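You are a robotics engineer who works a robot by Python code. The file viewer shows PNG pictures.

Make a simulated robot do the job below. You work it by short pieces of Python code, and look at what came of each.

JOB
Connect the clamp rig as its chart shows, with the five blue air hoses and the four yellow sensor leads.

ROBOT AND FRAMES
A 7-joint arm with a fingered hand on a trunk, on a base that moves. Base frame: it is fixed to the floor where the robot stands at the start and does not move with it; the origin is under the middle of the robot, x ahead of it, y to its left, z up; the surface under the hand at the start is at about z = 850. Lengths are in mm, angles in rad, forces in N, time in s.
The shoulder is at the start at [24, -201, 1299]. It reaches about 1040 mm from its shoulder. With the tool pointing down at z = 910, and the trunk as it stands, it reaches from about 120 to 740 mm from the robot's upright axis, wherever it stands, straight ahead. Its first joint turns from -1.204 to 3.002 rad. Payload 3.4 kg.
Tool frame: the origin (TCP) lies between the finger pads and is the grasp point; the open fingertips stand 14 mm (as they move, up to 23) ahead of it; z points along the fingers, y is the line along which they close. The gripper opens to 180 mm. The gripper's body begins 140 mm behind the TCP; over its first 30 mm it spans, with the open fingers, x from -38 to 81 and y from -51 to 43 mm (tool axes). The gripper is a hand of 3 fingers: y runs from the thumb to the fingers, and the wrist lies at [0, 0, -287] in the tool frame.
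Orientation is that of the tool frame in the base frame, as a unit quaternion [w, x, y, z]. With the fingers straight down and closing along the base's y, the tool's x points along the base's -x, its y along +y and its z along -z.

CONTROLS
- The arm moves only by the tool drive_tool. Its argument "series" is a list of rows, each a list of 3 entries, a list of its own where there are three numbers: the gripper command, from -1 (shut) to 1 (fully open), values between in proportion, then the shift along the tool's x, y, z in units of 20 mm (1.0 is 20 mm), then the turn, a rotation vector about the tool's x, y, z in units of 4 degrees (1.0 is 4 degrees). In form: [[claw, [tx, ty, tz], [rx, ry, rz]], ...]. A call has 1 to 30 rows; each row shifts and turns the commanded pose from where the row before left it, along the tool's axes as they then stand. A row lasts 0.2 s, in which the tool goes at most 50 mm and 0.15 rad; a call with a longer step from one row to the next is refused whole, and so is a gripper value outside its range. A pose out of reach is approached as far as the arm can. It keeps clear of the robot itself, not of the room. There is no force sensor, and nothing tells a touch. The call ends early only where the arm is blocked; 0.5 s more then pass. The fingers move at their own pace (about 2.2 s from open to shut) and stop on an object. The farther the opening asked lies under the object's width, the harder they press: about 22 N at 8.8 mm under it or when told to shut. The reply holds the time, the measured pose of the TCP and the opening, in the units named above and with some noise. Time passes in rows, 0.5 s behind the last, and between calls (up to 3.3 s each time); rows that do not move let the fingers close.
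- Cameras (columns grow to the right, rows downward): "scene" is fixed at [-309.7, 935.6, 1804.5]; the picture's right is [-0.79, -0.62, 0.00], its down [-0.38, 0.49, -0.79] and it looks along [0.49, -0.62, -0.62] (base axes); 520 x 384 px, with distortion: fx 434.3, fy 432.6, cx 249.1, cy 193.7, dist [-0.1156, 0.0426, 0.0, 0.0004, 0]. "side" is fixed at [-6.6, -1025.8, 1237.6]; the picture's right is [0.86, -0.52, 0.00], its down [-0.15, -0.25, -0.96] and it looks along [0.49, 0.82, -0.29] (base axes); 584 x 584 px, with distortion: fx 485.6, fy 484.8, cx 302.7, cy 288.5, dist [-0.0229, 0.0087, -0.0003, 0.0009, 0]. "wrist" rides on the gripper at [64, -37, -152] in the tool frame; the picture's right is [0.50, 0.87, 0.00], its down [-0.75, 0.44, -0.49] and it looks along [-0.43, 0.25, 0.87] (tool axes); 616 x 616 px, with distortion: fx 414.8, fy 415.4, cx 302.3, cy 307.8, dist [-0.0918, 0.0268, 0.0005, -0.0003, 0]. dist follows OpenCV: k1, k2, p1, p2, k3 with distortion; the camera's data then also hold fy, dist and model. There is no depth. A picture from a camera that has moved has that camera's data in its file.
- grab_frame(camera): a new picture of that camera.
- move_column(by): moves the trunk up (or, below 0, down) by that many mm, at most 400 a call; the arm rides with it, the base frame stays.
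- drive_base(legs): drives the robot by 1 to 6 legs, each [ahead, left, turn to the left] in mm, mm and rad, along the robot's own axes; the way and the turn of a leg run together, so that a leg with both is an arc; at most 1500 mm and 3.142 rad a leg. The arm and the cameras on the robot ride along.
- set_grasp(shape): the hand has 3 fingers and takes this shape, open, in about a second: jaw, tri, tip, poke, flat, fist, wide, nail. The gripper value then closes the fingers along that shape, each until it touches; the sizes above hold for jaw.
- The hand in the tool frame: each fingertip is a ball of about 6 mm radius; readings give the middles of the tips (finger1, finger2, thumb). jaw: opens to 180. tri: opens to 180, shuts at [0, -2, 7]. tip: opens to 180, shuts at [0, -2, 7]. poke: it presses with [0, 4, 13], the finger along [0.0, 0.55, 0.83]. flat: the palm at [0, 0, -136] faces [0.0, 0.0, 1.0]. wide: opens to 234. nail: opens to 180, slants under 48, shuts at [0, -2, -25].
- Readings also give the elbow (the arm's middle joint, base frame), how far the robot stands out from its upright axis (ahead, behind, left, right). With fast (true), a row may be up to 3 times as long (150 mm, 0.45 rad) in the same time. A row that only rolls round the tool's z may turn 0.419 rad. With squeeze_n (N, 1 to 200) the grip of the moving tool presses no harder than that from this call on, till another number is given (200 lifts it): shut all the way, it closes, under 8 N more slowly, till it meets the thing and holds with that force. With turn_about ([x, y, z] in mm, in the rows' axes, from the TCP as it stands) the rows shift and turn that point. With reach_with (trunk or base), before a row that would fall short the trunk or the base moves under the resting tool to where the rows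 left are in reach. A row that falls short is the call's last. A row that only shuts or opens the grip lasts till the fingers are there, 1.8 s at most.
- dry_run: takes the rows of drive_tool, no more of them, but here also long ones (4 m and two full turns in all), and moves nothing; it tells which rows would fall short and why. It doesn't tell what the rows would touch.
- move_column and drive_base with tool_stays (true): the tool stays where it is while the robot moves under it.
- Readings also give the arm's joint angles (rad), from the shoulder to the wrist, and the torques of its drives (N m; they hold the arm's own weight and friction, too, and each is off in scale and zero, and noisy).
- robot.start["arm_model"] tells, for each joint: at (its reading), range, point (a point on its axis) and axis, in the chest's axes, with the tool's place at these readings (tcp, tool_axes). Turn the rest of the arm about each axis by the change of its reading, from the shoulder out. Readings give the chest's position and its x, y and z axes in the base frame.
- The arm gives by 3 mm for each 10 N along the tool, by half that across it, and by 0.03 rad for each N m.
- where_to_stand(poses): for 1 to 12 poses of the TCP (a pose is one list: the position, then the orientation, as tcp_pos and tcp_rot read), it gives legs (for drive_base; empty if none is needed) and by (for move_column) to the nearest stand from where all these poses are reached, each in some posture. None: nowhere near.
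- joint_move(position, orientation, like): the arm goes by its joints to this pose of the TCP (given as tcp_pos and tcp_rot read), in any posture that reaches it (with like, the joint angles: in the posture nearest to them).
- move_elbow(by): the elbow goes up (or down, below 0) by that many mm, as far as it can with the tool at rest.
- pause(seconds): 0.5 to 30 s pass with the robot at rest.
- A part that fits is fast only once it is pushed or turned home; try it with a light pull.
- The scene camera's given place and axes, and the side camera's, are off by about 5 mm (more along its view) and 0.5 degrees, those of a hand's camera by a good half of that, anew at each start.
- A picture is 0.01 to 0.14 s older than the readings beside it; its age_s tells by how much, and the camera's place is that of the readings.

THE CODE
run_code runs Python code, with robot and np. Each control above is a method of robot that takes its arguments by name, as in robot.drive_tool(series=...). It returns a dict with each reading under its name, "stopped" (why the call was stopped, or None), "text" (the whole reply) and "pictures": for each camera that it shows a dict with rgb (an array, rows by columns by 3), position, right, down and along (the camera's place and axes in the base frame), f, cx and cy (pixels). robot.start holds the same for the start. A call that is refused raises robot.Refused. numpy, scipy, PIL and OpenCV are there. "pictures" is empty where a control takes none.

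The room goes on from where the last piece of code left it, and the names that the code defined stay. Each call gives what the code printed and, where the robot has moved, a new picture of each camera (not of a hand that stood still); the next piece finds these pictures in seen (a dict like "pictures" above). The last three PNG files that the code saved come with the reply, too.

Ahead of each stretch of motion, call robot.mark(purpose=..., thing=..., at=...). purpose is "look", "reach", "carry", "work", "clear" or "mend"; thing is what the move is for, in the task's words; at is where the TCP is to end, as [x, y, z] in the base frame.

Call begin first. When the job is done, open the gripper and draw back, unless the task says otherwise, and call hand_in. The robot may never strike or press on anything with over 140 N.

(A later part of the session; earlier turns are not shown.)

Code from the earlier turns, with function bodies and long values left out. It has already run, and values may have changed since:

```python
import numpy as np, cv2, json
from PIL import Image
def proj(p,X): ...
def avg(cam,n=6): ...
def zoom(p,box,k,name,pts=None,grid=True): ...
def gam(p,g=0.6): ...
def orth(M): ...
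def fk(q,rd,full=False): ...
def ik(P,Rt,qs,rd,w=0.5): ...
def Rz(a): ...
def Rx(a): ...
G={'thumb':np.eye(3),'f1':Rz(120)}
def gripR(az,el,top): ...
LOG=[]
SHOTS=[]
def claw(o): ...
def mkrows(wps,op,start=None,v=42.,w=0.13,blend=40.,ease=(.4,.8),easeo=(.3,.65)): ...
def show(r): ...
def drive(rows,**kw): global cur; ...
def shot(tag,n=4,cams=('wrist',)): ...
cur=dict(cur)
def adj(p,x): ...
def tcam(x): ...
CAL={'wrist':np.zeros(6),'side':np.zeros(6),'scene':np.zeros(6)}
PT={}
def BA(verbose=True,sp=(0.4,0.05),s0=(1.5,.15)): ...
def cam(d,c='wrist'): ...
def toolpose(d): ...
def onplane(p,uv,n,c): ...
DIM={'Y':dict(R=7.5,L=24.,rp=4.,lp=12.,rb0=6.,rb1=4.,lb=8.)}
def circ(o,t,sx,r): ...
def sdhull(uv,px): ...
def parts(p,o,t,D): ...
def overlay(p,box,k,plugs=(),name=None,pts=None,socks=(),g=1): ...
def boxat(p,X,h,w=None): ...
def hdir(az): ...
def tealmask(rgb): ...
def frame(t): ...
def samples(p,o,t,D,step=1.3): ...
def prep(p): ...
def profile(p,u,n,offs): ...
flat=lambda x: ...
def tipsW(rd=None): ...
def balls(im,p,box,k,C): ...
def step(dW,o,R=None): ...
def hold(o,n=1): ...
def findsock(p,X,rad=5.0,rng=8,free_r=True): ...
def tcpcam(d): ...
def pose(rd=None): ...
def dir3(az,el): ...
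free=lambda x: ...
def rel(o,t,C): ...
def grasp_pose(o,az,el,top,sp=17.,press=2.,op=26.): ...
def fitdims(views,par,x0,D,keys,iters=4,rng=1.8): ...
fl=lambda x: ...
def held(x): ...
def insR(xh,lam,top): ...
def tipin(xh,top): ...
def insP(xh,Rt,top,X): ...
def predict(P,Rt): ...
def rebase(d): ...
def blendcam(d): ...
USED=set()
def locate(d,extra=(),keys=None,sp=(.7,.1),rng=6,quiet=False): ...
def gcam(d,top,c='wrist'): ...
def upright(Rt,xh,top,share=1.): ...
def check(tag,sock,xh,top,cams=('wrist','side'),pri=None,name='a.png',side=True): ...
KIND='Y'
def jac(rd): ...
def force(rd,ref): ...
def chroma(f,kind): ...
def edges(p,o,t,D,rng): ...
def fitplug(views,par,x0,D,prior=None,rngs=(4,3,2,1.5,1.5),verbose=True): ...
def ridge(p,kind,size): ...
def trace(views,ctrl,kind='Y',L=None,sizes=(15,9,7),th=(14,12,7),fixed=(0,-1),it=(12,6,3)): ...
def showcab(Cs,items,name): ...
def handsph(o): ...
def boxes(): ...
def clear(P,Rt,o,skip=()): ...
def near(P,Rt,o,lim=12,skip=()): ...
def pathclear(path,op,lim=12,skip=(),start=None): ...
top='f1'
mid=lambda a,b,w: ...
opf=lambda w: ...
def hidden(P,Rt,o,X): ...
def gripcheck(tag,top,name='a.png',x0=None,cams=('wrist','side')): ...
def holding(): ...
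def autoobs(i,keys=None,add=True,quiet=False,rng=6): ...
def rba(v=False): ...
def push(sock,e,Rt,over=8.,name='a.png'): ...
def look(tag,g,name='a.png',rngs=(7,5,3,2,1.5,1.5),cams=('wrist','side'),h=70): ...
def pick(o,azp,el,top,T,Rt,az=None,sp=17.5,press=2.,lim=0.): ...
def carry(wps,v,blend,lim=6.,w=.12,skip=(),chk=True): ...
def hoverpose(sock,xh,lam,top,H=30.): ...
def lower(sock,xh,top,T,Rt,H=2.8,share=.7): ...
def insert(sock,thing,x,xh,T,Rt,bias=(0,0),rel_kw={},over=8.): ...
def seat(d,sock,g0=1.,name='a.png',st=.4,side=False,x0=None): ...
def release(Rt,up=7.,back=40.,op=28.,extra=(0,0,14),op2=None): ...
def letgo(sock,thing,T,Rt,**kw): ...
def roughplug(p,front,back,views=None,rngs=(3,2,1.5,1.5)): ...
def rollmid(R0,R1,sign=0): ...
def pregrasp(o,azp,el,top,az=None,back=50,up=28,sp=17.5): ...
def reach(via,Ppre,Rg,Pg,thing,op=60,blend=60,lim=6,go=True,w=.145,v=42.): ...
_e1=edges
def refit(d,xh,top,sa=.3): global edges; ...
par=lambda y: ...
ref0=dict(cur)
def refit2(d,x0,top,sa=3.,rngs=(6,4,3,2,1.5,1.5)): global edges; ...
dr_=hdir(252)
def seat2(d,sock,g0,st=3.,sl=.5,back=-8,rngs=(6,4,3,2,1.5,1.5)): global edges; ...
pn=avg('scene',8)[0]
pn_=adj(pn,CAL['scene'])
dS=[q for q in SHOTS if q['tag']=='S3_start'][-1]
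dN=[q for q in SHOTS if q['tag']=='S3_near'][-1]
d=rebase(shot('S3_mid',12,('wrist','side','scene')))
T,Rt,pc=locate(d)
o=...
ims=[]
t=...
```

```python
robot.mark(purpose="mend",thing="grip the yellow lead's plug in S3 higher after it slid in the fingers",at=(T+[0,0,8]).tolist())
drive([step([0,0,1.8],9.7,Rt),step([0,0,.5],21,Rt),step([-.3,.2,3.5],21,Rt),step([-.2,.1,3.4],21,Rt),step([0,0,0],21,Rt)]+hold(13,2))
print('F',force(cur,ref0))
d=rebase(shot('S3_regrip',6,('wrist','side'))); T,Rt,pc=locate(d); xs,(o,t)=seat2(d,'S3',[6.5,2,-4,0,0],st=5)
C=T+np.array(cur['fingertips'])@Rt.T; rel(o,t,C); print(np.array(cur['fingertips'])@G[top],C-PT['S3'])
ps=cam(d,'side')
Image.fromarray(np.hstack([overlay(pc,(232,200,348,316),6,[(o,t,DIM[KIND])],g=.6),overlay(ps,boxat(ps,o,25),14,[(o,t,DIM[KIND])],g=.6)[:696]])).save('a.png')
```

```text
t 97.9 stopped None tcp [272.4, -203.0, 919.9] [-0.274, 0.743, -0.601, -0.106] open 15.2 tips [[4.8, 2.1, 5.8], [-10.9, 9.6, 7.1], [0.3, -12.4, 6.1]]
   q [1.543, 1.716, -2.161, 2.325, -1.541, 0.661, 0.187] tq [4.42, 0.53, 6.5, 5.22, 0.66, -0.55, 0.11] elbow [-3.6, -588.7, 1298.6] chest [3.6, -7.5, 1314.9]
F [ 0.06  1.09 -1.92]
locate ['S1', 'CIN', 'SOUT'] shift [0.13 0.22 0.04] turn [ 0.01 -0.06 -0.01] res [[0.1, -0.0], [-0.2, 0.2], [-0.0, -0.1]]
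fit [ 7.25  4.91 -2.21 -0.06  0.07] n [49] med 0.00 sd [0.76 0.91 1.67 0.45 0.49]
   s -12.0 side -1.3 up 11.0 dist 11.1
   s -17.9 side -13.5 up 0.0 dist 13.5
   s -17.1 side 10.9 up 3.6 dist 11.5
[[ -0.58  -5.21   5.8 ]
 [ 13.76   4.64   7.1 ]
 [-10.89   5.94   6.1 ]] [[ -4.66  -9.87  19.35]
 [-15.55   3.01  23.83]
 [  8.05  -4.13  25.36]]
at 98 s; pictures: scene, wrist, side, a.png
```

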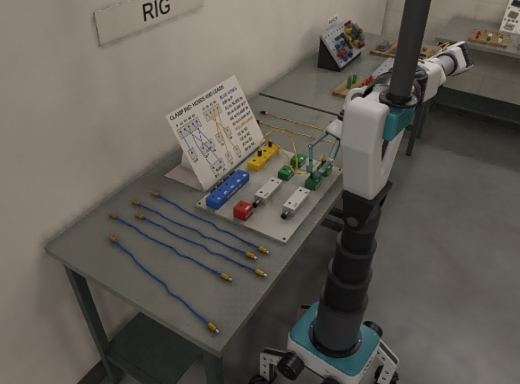

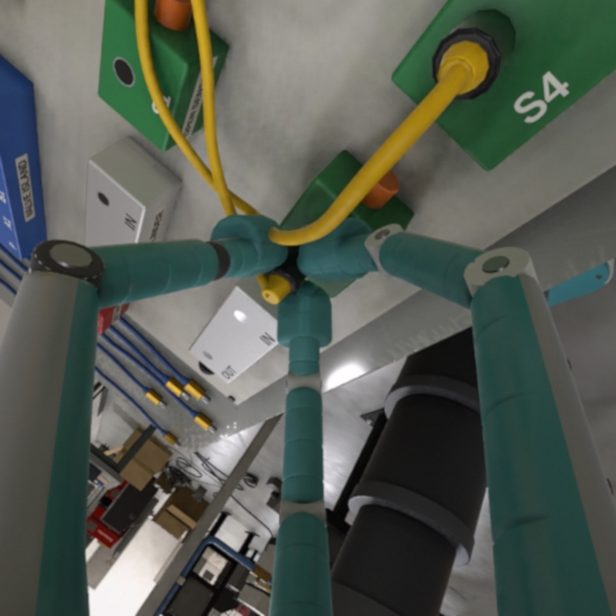

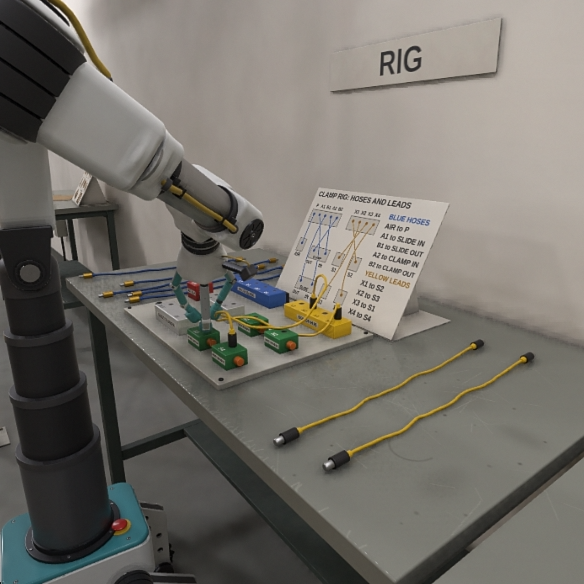

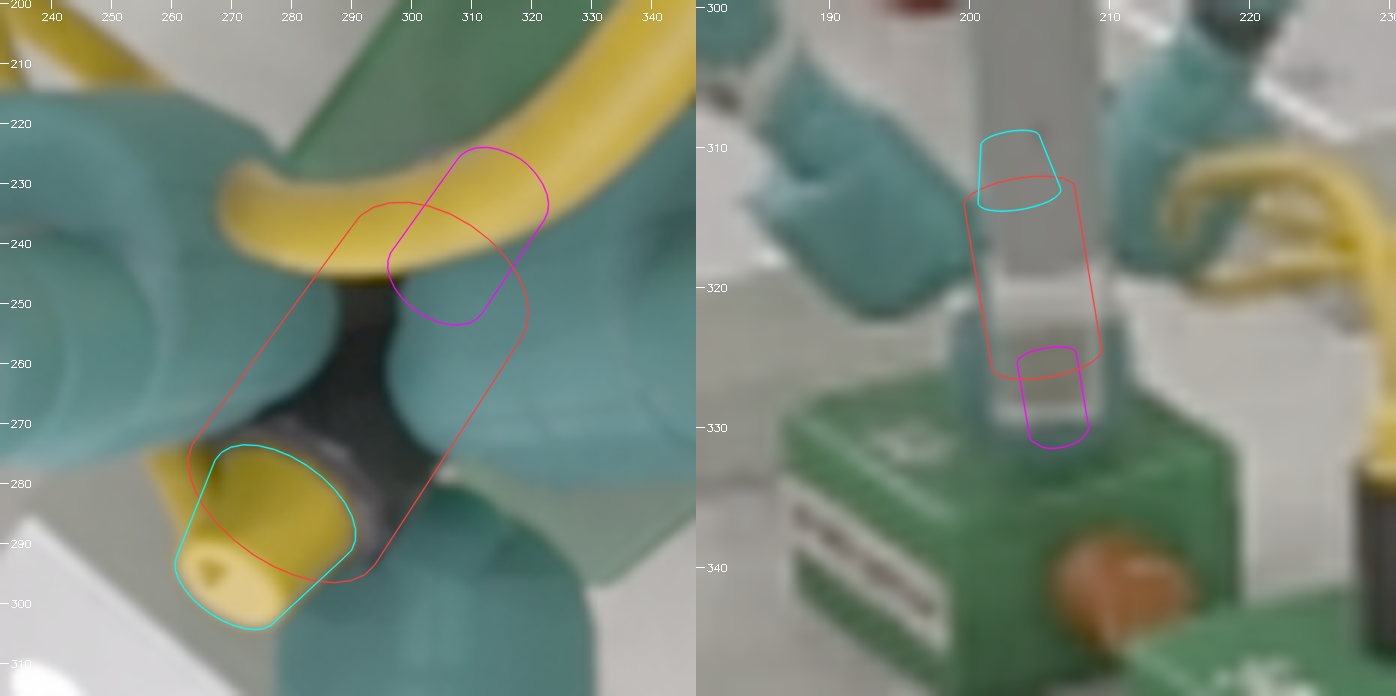

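```python
ref0=dict(cur)
robot.mark(purpose="work",thing="push the yellow lead's plug into S3",at=(T+[2,-1,-7.2]).tolist())
rows=[step([2.1,-1.,-.5],13,Rt)]+[step(dr_*.9*w+[0,0,-14*w],13,Rt) for w in (.12,.22,.26,.24,.16)]
drive(rows); print('F',force(cur,ref0))
d=rebase(shot('S3_home',6,('wrist','side'))); T,Rt,pc=locate(d); xs,(o,t)=seat2(d,'S3',[0.5,0,0,0,0],st=2,sl=.3)
C=T+np.array(cur['fingertips'])@Rt.T; rel(o,t,C); print(np.array(cur['fingertips'])@G[top],C-PT['S3'])
ps=cam(d,'side')
Image.fromarray(np.hstack([overlay(pc,(232,200,348,316),6,[(o,t,DIM[KIND])],g=.6),overlay(ps,boxat(ps,o,25),14,[(o,t,DIM[KIND])],g=.6)[:696]])).save('a.png')
```

```text
t 99.8 stopped None tcp [274.6, -202.5, 906.9] [-0.276, 0.742, -0.602, -0.105] open 12.1 tips [[6.0, 3.3, 6.4], [-13.5, 8.5, 7.7], [0.6, -13.3, 7.1]]
   q [1.522, 1.689, -2.178, 2.297, -1.539, 0.62, 0.168] tq [3.67, 0.91, 5.88, 3.28, -0.07, -0.27, 0.19] elbow [1.9, -583.2, 1297.0] chest [3.1, -7.1, 1315.0]
F [-1.03  1.19  4.43]
locate ['S1', 'CIN', 'SOUT'] shift [-0.32 -0.75  0.05] turn [-0.02  0.02 -0.03] res [[0.0, -0.1], [-0.1, 0.1], [0.1, 0.0]]
fit [ 2.79 -0.84 -0.13  0.16  0.01] n [27] med 0.00 sd [0.53 0.65 1.96 0.27 0.3 ]
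   s -2.7 side -0.7 up 12.4 dist 12.4
   s -9.6 side -13.4 up -1.7 dist 13.6
   s -9.7 side 12.1 up 2.7 dist 12.4
[[ -0.14  -6.85   6.4 ]
 [ 14.11   7.44   7.7 ]
 [-11.82   6.13   7.1 ]] [[ -2.82 -11.97   5.55]
 [-12.5    4.36  12.53]
 [ 11.72  -5.01  12.29]]
at 100 s; pictures: scene, wrist, side, a.png
```

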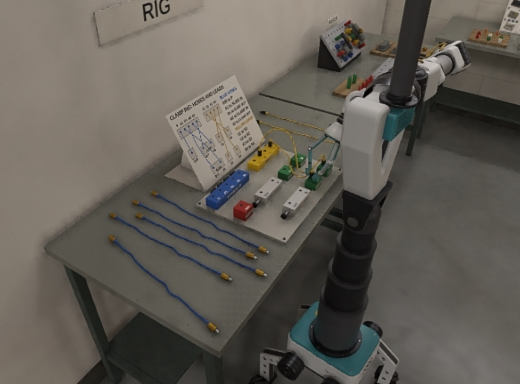

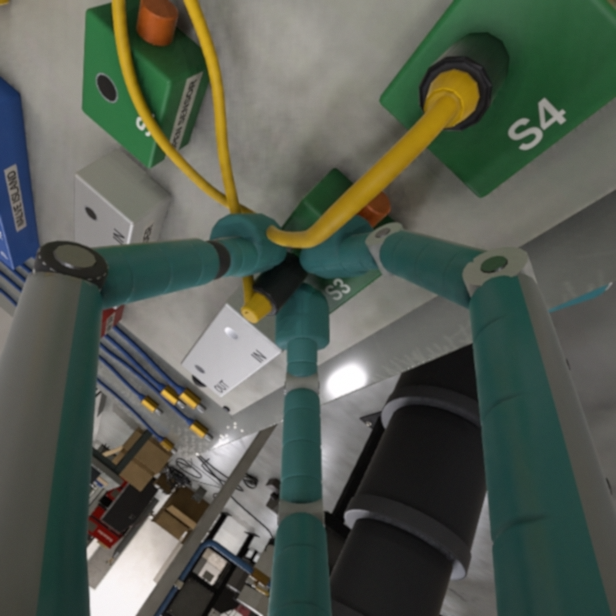

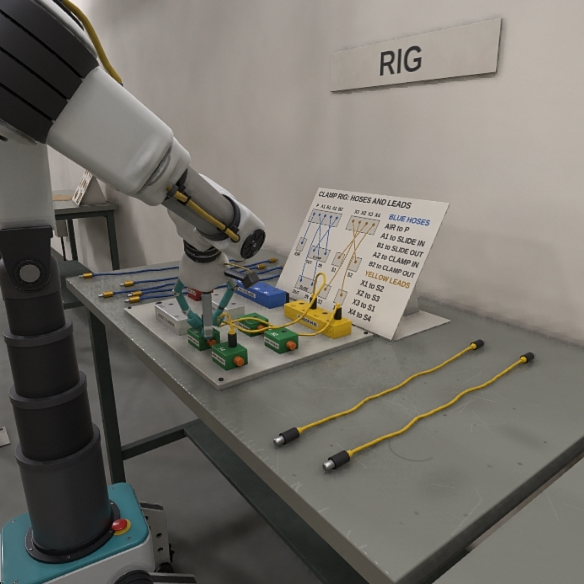

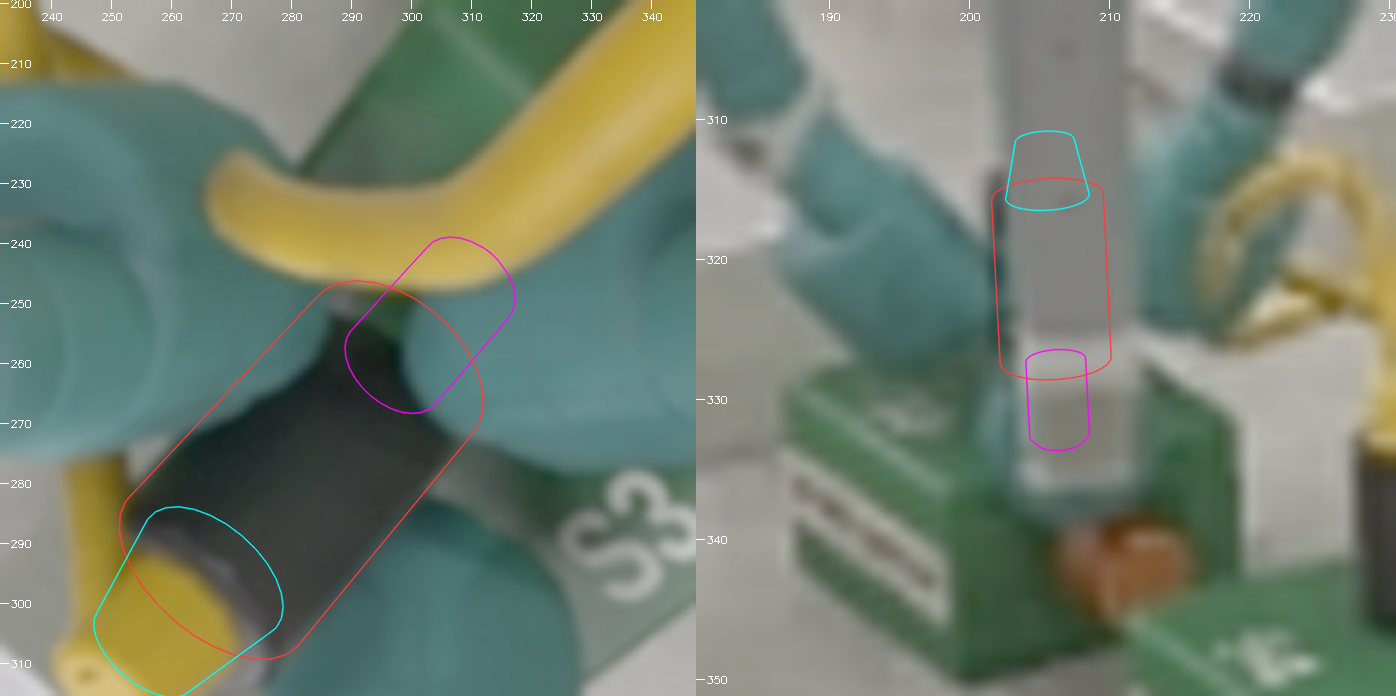

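```python
xs,(o,t)=seat2(d,'S3',[6.5,0,0,0,0],st=3,sl=.3,back=1)
Ru=gripR(262,90,top); Pu=PT['S3']+[0,0,xs[0]+23.6+7.5+7]
Rm=mid(Rt,Ru,.25); Pm=PT['S3']+[0,0,24]-Rm@G[top]@[0,7,7]
rows=[step([0,0,1.5],13,Rt),step([0,0,1],25,Rt)]+mkrows([(Pm,Rm),(Pu,Ru)],26,start=(T+[0,0,1.5],Rt),v=12,w=.12,blend=8)
for P_,R_ in mkrows.path:
    tp=np.array([[.866*19,9.5,7],[-.866*19,9.5,7],[0,-19,7]])@R_.T+P_-PT['S3']; print(np.hypot(tp[:,0],tp[:,1]).round(1),tp[:,2].round(1))
print(pathclear(mkrows.path,26,15)); print(robot.dry_run(series=rows+[step([0,0,-15],26,Ru)])['text'])
```

```text
fit [ 6.1  -1.29 -3.77  0.14  0.02] n [76] med 0.23 sd [0.48 0.43 1.18 0.19 0.29]
[22.4 15.9 17.2] [ 3.  18.1 18.2]
[23.  16.4 16.8] [ 9.4 22.5 22.8]
[22.8 16.9 16.7] [15.7 26.2 26.6]
[22.2 17.5 17. ] [21.3 29.1 29.6]
[21.3 18.  17.5] [26.6 31.8 32.1]
[20.2 18.5 18.2] [32.  34.5 34.7]
[19.4 18.9 18.7] [35.5 36.3 36.4]
[19. 19. 19.] [37.2 37.2 37.2]
{'S3': (-5.7, 'f1d', 0), 'S3nub': (4.6, 'f1d', 0), 'S4': (13.5, 'f1m', 0), '~Y1': (-8.5, 'thm', 0)}
every row is in reach
fingertips at the last pose, as now bent (base frame): [[275.0, -201.0, 914.0], [263.0, -185.0, 912.0], [288.0, -189.0, 913.0]]
at 100 s; pictures: scene, wrist, side
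```

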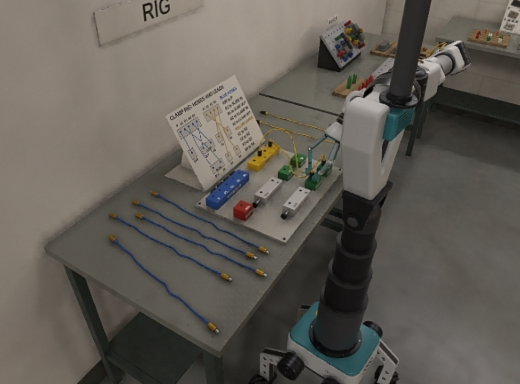

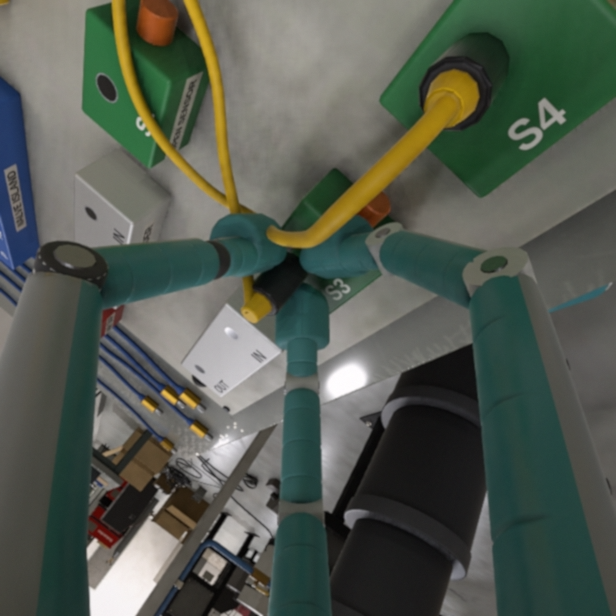

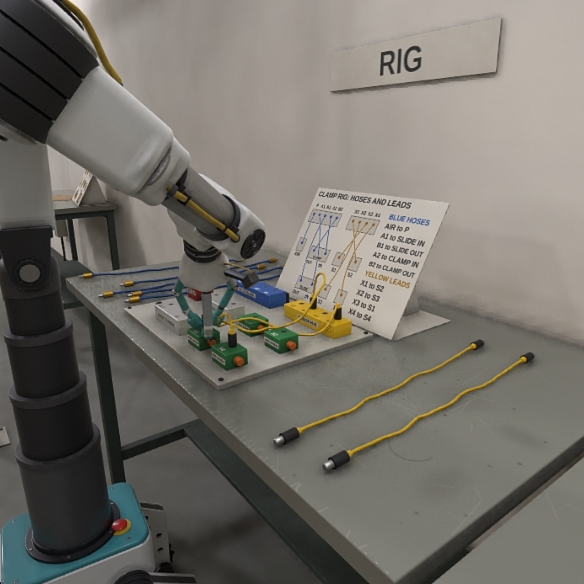

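```python
robot.mark(purpose="mend",thing="set three fingertips on the back of the yellow lead's plug in S3",at=Pu.tolist())
rows=[step([0,0,1.5],19,Rt),step([0,0,2.5],21,Rt)]+mkrows([(Pm,Rm),(Pu,Ru)],26,start=(T+[0,0,3.],Rt),v=12,w=.12,blend=8,ease=(.5,))
drive(rows)
d=rebase(shot('S3_tri',6,('wrist','side'))); T,Rt,pc=locate(d); xs=seat(d,'S3',6,st=3,side=True)
print(T-PT['S3'],np.degrees(Rt[:2,2]),T+np.array(cur['fingertips'])@Rt.T-PT['S3'])
```

```text
t 102.2 stopped None tcp [278.1, -194.0, 934.7] [0.001, 0.83, -0.558, 0.003] open 25.6 tips [[17.0, 9.2, 7.0], [-17.4, 9.8, 7.3], [0.6, -20.2, 7.5]]
   q [1.649, 1.087, -1.957, 2.4, -1.799, 1.337, 0.949] tq [12.86, -0.76, 7.2, 3.11, 0.76, -0.07, 0.12] elbow [227.8, -529.2, 1314.4] chest [6.2, -7.0, 1313.6]
locate ['S1', 'SIN', 'SOUT'] shift [0.05 0.65 0.64] turn [-0.09 -0.1   0.13] res [[0.1, -0.0], [-0.2, 0.1], [-0.0, -0.0]]
fit [ 6.4  -0.19 -3.45  0.32  0.48] n [114, 15] med 0.15 sd [0.72 0.56 0.52 0.3  0.29]
[ 1.18 -0.11 42.87] [ 0.11 -0.12] [[ -0.97 -19.34  35.9 ]
 [-14.41  12.33  35.51]
 [ 20.15   6.88  35.39]]
at 102 s; pictures: scene, wrist, side, a.png
```

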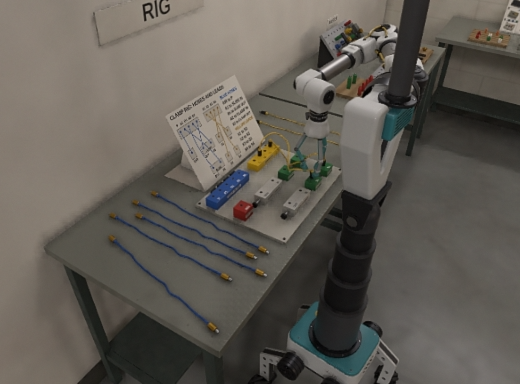

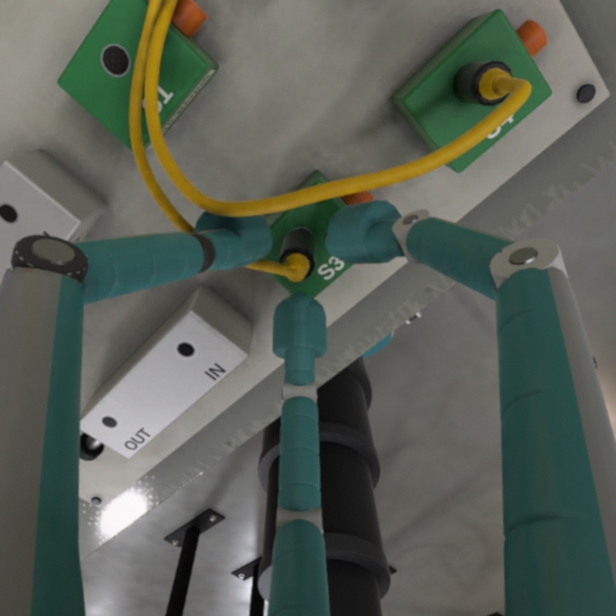

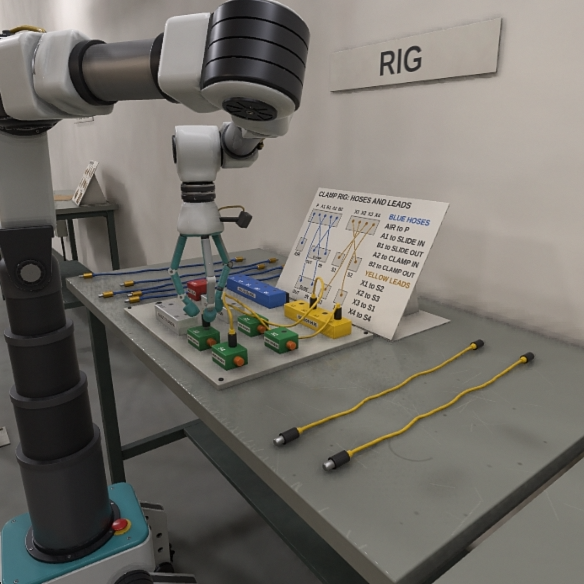

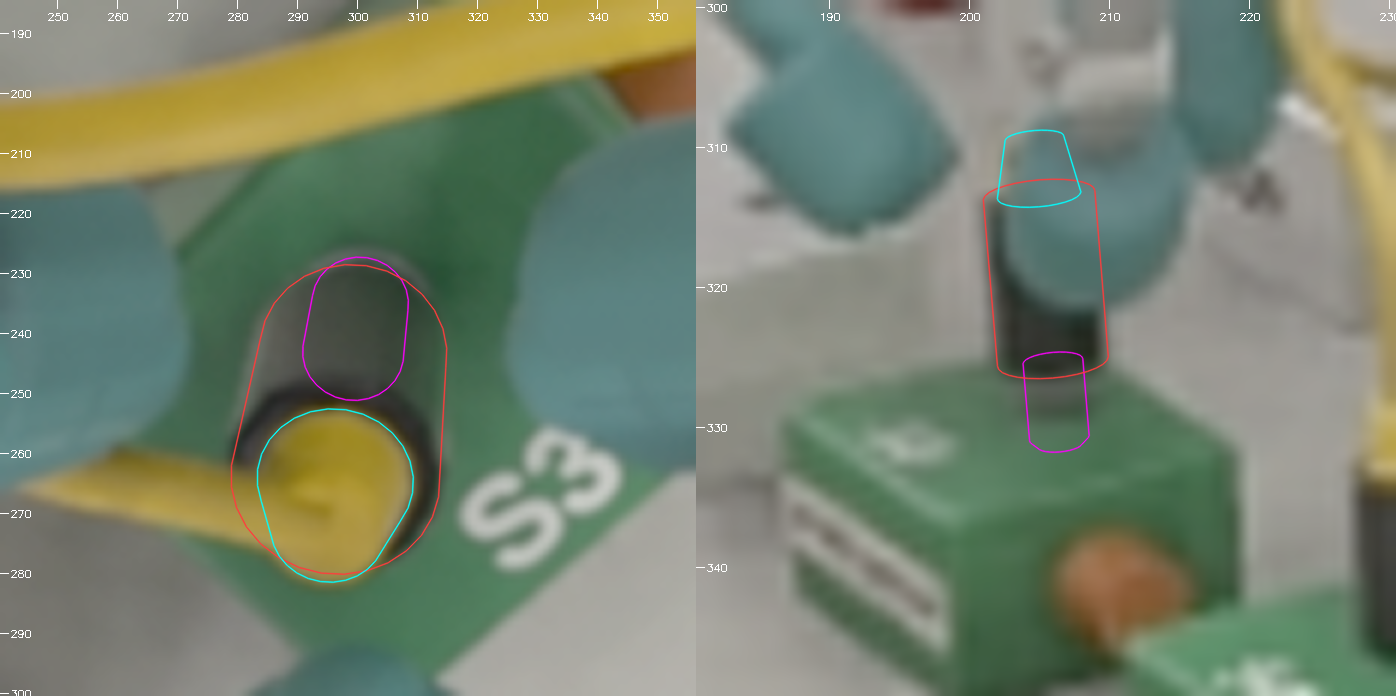

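```python
ref0=dict(cur)
robot.mark(purpose="work",thing="press the yellow lead's plug home in S3",at=(T+[-1,.5,-6.5]).tolist())
rows=[step([-1.,1.2,.8],16,Rt),step([0,0,0],5,Rt),step([0,0,0],5,Rt)]+[step([0,-.8*w,-13.5*w],5,Rt) for w in (.14,.22,.26,.24,.14)]
drive(rows); print('F',force(cur,ref0))
d=rebase(shot('S3_press',6,('wrist','side'))); T,Rt,pc=locate(d); xs=seat(d,'S3',1,st=1,side=True)
print(T-PT['S3'],np.degrees(Rt[:2,2]),T+np.array(cur['fingertips'])@Rt.T-PT['S3'])
```

```text
t 104.7 stopped None tcp [275.5, -192.1, 929.3] [0.0, 0.83, -0.558, 0.003] open 10.3 tips [[7.0, -0.6, 5.0], [-7.6, 4.8, 5.9], [-0.2, -6.3, 5.0]]
   q [1.63, 1.084, -1.96, 2.396, -1.82, 1.328, 0.955] tq [9.05, 0.11, 3.88, 1.99, -0.18, -0.26, 0.04] elbow [232.2, -525.7, 1313.1] chest [5.1, -5.6, 1314.5]
F [-0.06 -0.43 14.98]
locate ['S1', 'SIN'] shift [ 0.74 -0.59 -0.02] turn [ 0.   -0.06  0.17] res [[0.1, -0.1], [-0.2, 0.0]]
fit [ 0.17  0.25 -0.06 -0.11  0.02] n [4, 19] med 0.00 sd [0.71 0.97 1.   0.2  0.25]
[-0.64  0.78 36.2 ] [ 0.15 -0.21] [[ 2.55 -5.5  31.23]
 [-7.92  6.01 30.26]
 [ 5.14  3.31 31.21]]
at 105 s; pictures: scene, wrist, side, a.png
```

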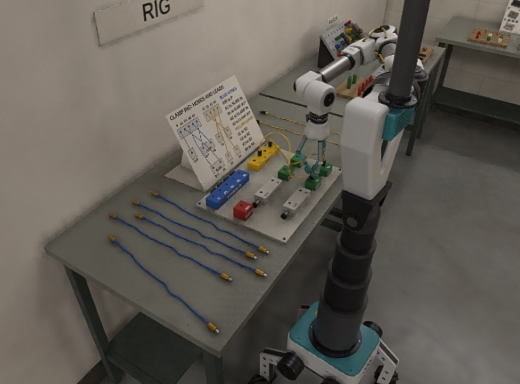

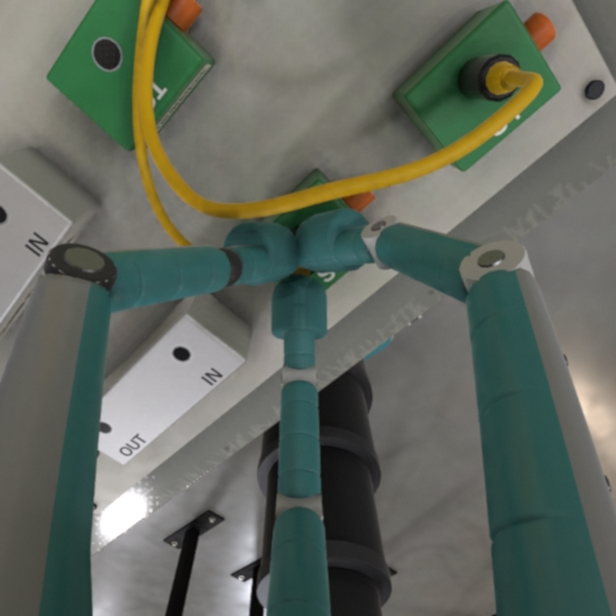

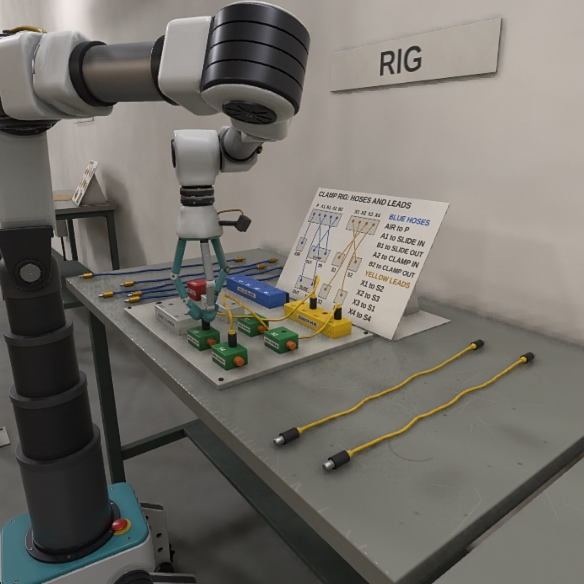

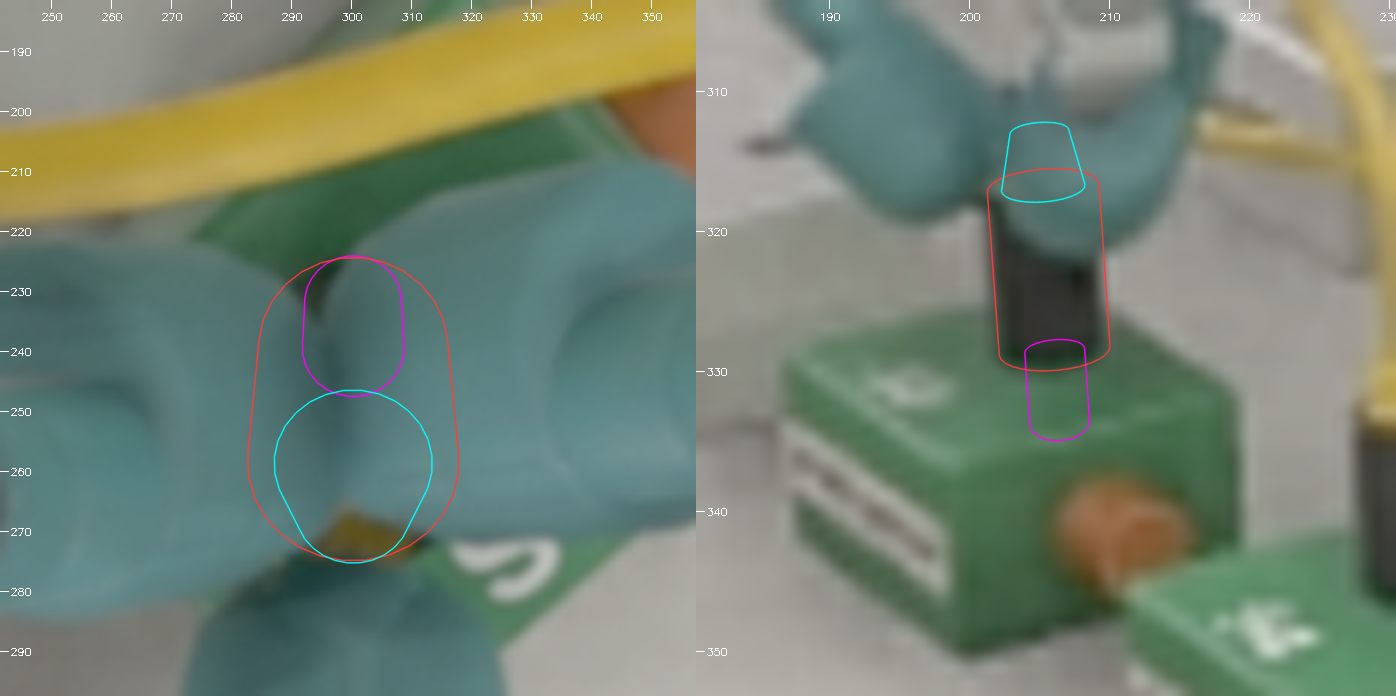

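```python
robot.mark(purpose="clear",thing="yellow lead's plug in S3",at=(T+[0,-8,55]).tolist())
drive([step([0,0,4],5,Rt),step([0,0,4],22,Rt),step([0,0,6],30,Rt),step([0,-2,20],36,Rt),step([0,-6,28],44,Rt)]); USED.add('S3')
d=rebase(shot('S3_left',6,('wrist','side','scene'))); T,Rt,pc=locate(d); xs=seat(d,'S3',0,'a.png',side=True)
zoom(gam(d['side'],.8),(160,240,370,380),6,'b.png'); zoom(gam(d['scene'],.7),(230,110,360,210),9,'c.png')
```

```text
t 106.2 stopped None tcp [275.3, -200.6, 983.7] [0.001, 0.83, -0.558, 0.002] open 42.7 tips [[25.3, 14.3, 8.0], [-23.8, 13.9, 6.6], [-0.2, -27.9, 7.9]]
   q [1.724, 1.148, -1.878, 2.438, -1.674, 1.419, 0.902] tq [12.76, -1.13, 7.38, 1.8, 0.79, 0.02, 0.1] elbow [207.8, -537.2, 1329.9] chest [5.0, -5.8, 1313.9]
locate ['S1', 'CIN', 'SIN', 'SOUT'] shift [ 0.52  0.02 -0.15] turn [ 0.05 -0.1   0.05] res [[0.4, -0.0], [-0.4, 0.3], [-0.1, -0.2], [0.0, -0.1]]
fit [ 2.94  0.73 -0.08 -0.06 -0.04] n [92, 34] med 0.27 sd [0.62 0.31 0.3  0.09 0.09]
at 106 s; pictures: scene, wrist, side, a.png, b.png, c.png
```

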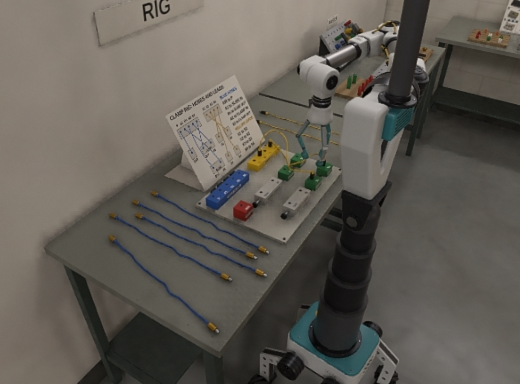

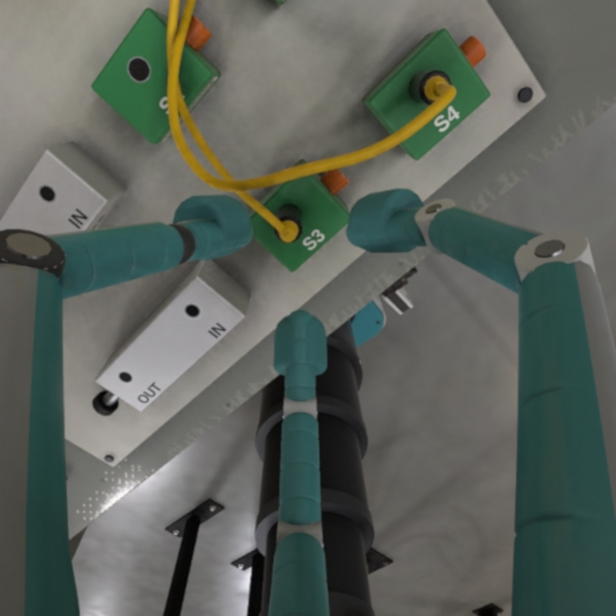

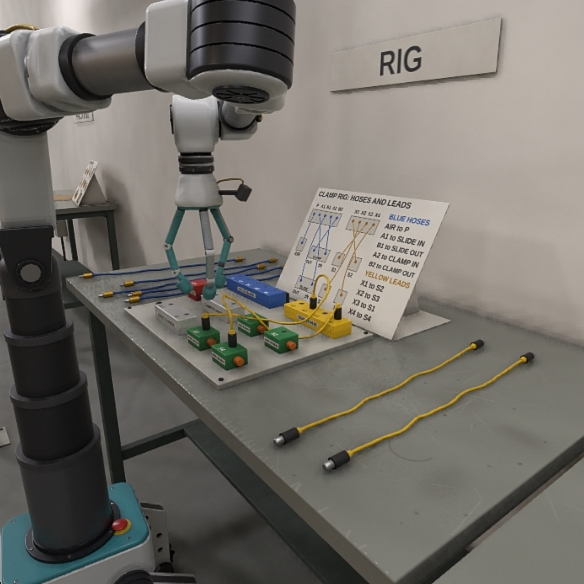

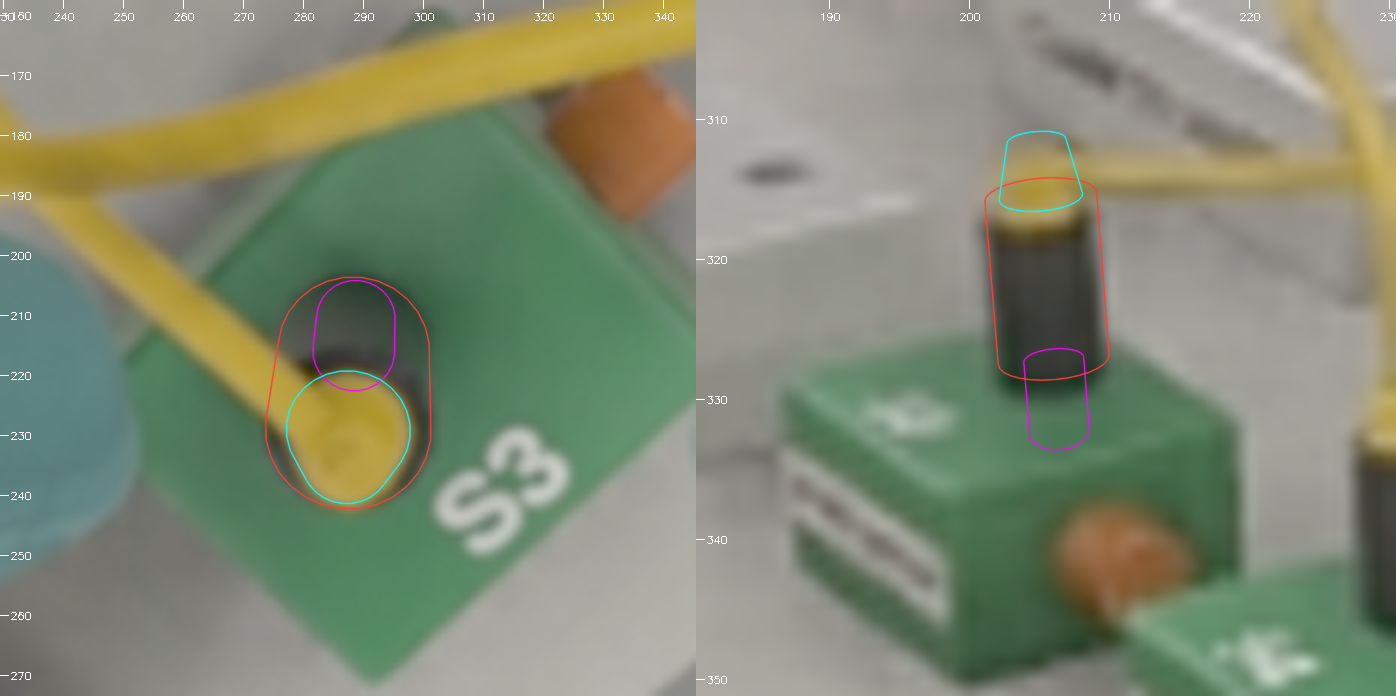

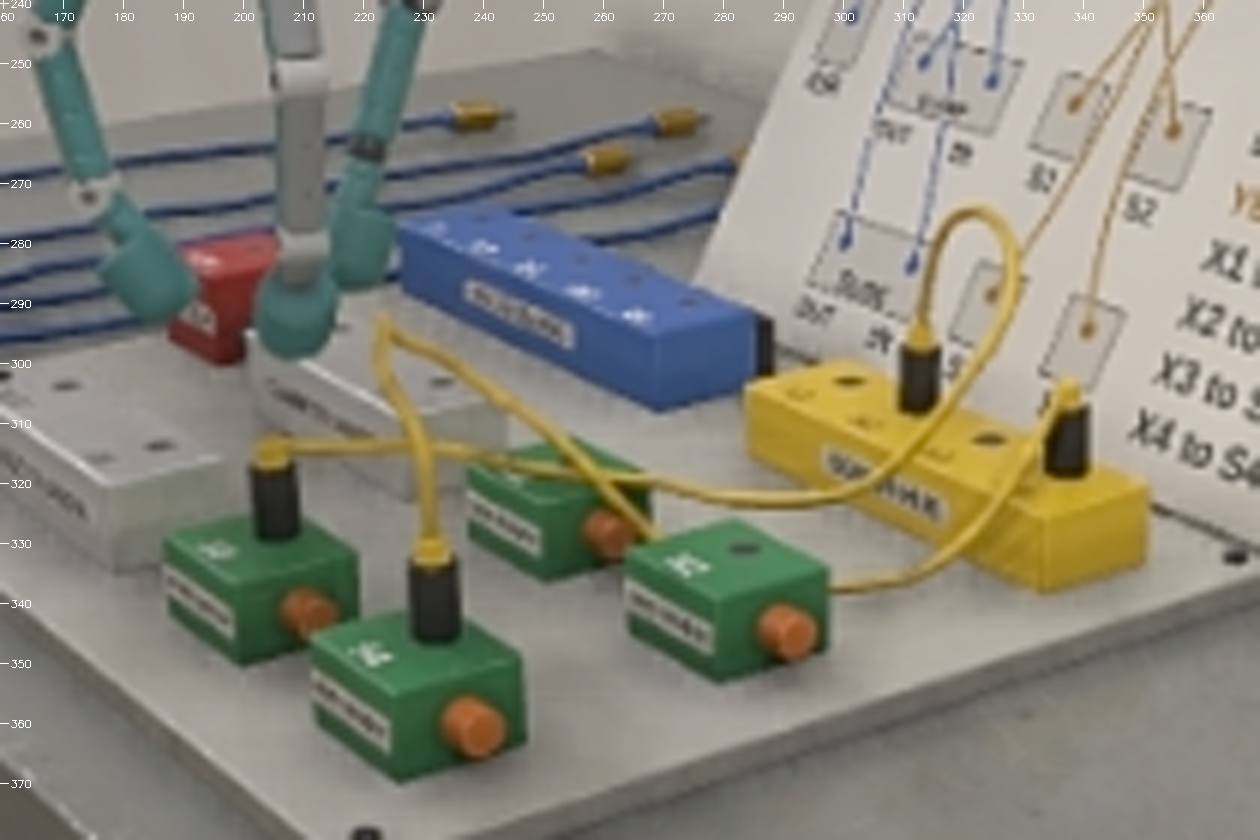

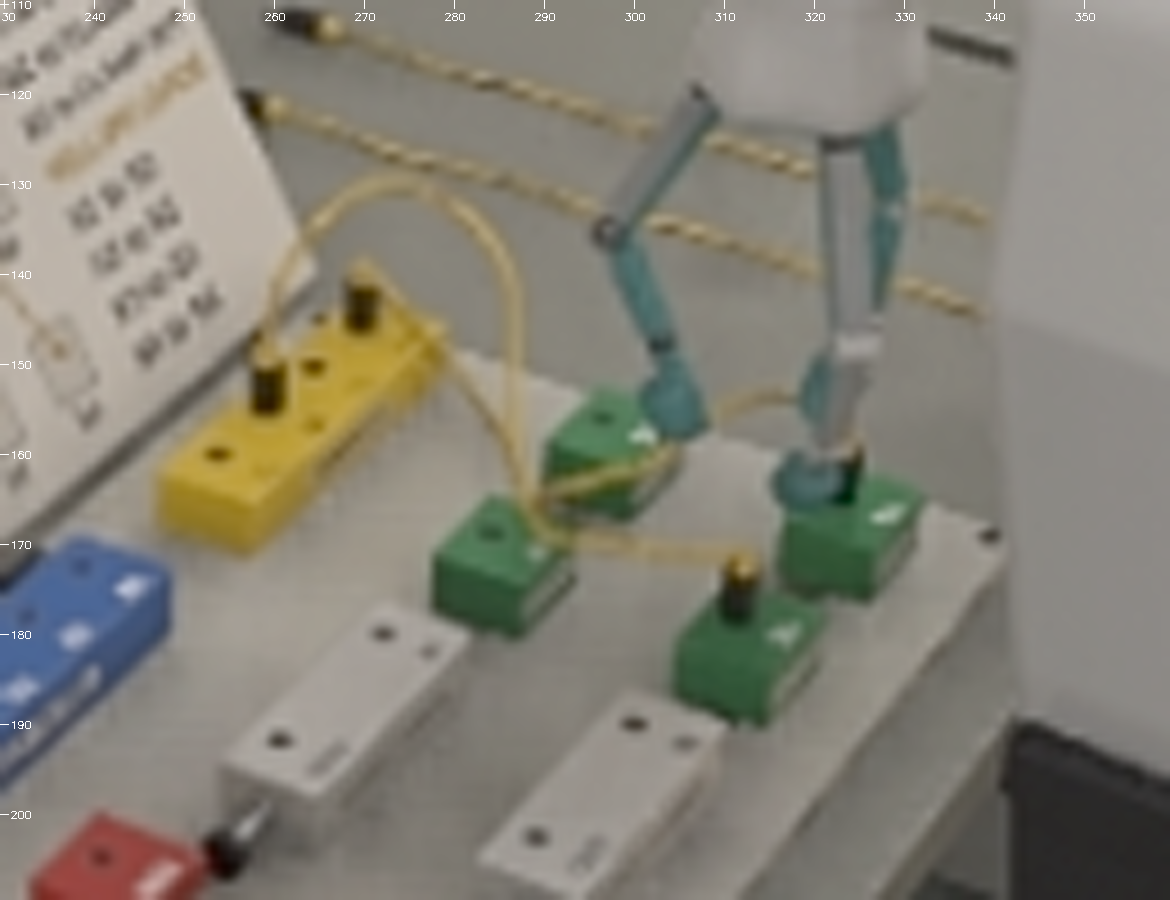

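```python
ps=cam(d,'side'); pn=cam(d,'scene'); pw=d['pc']
print(seat(d,'S3',0,None,side=True)[0], fitplug([ps],lambda y:(PT['S3']+[0,0,y[0]],np.array([0,0,-1.])),[0],DIM['Y'],rngs=(2,1.5)),fitplug([ps],lambda y:(PT['S4']+[0,0,y[0]],np.array([0,0,-1.])),[0],DIM['Y'],rngs=(2,1.5)))
up=np.array([0,0,31.])
c2=[PT['X2']+up,[500,-205,985],[455,-235,985],[420,-235,935],[380,-205,912],[330,-190,918],PT['S3']+up]
c1=[PT['S4']+up,[295,-265,965],[315,-205,965],[360,-195,925],[410,-225,885],[470,-265,872],PT['X4']+up]
C2=trace([pw,ps,pn],c2,L=423); C1=trace([pw,ps,pn],c1,L=423)
showcab([C1,C2],[(ps,(190,260,360,360),5),(pn,(250,120,335,185),7)],'a.png'); showcab([C1,C2],[(pw,(60,0,520,300),2)],'b.png')
print(C1[::6].round(),C2[::6].round())
```

```text
fit [ 2.94  0.73 -0.08 -0.06 -0.04] n [92, 34] med 0.27 sd [0.62 0.31 0.3  0.09 0.09]
fit [0.35] n [34] med 0.26 sd [0.69]
fit [0.18] n [39] med 0.13 sd [0.6]
2.9410207837012963 [0.35] [0.18]
length 421.0
length 407.0
[[ 288. -292.  924.]
 [ 289. -278.  948.]
 [ 293. -254.  962.]
 [ 299. -227.  968.]
 [ 310. -202.  964.]
 [ 324. -185.  952.]
 [ 343. -179.  932.]
 [ 363. -185.  912.]
 [ 380. -201.  899.]
 [ 394. -223.  895.]
 [ 411. -244.  894.]
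 [ 433. -262.  893.]
 [ 458. -274.  893.]
 [ 483. -280.  898.]
 [ 506. -281.  908.]] [[ 513. -197.  924.]
 [ 519. -204.  951.]
 [ 512. -222.  970.]
 [ 498. -244.  981.]
 [ 481. -265.  981.]
 [ 464. -281.  969.]
 [ 450. -287.  945.]
 [ 439. -282.  919.]
 [ 428. -266.  900.]
 [ 416. -241.  891.]
 [ 400. -217.  891.]
 [ 379. -199.  895.]
 [ 354. -188.  902.]
 [ 326. -184.  910.]
 [ 299. -186.  919.]]
at 106 s; pictures: a.png, b.png
```

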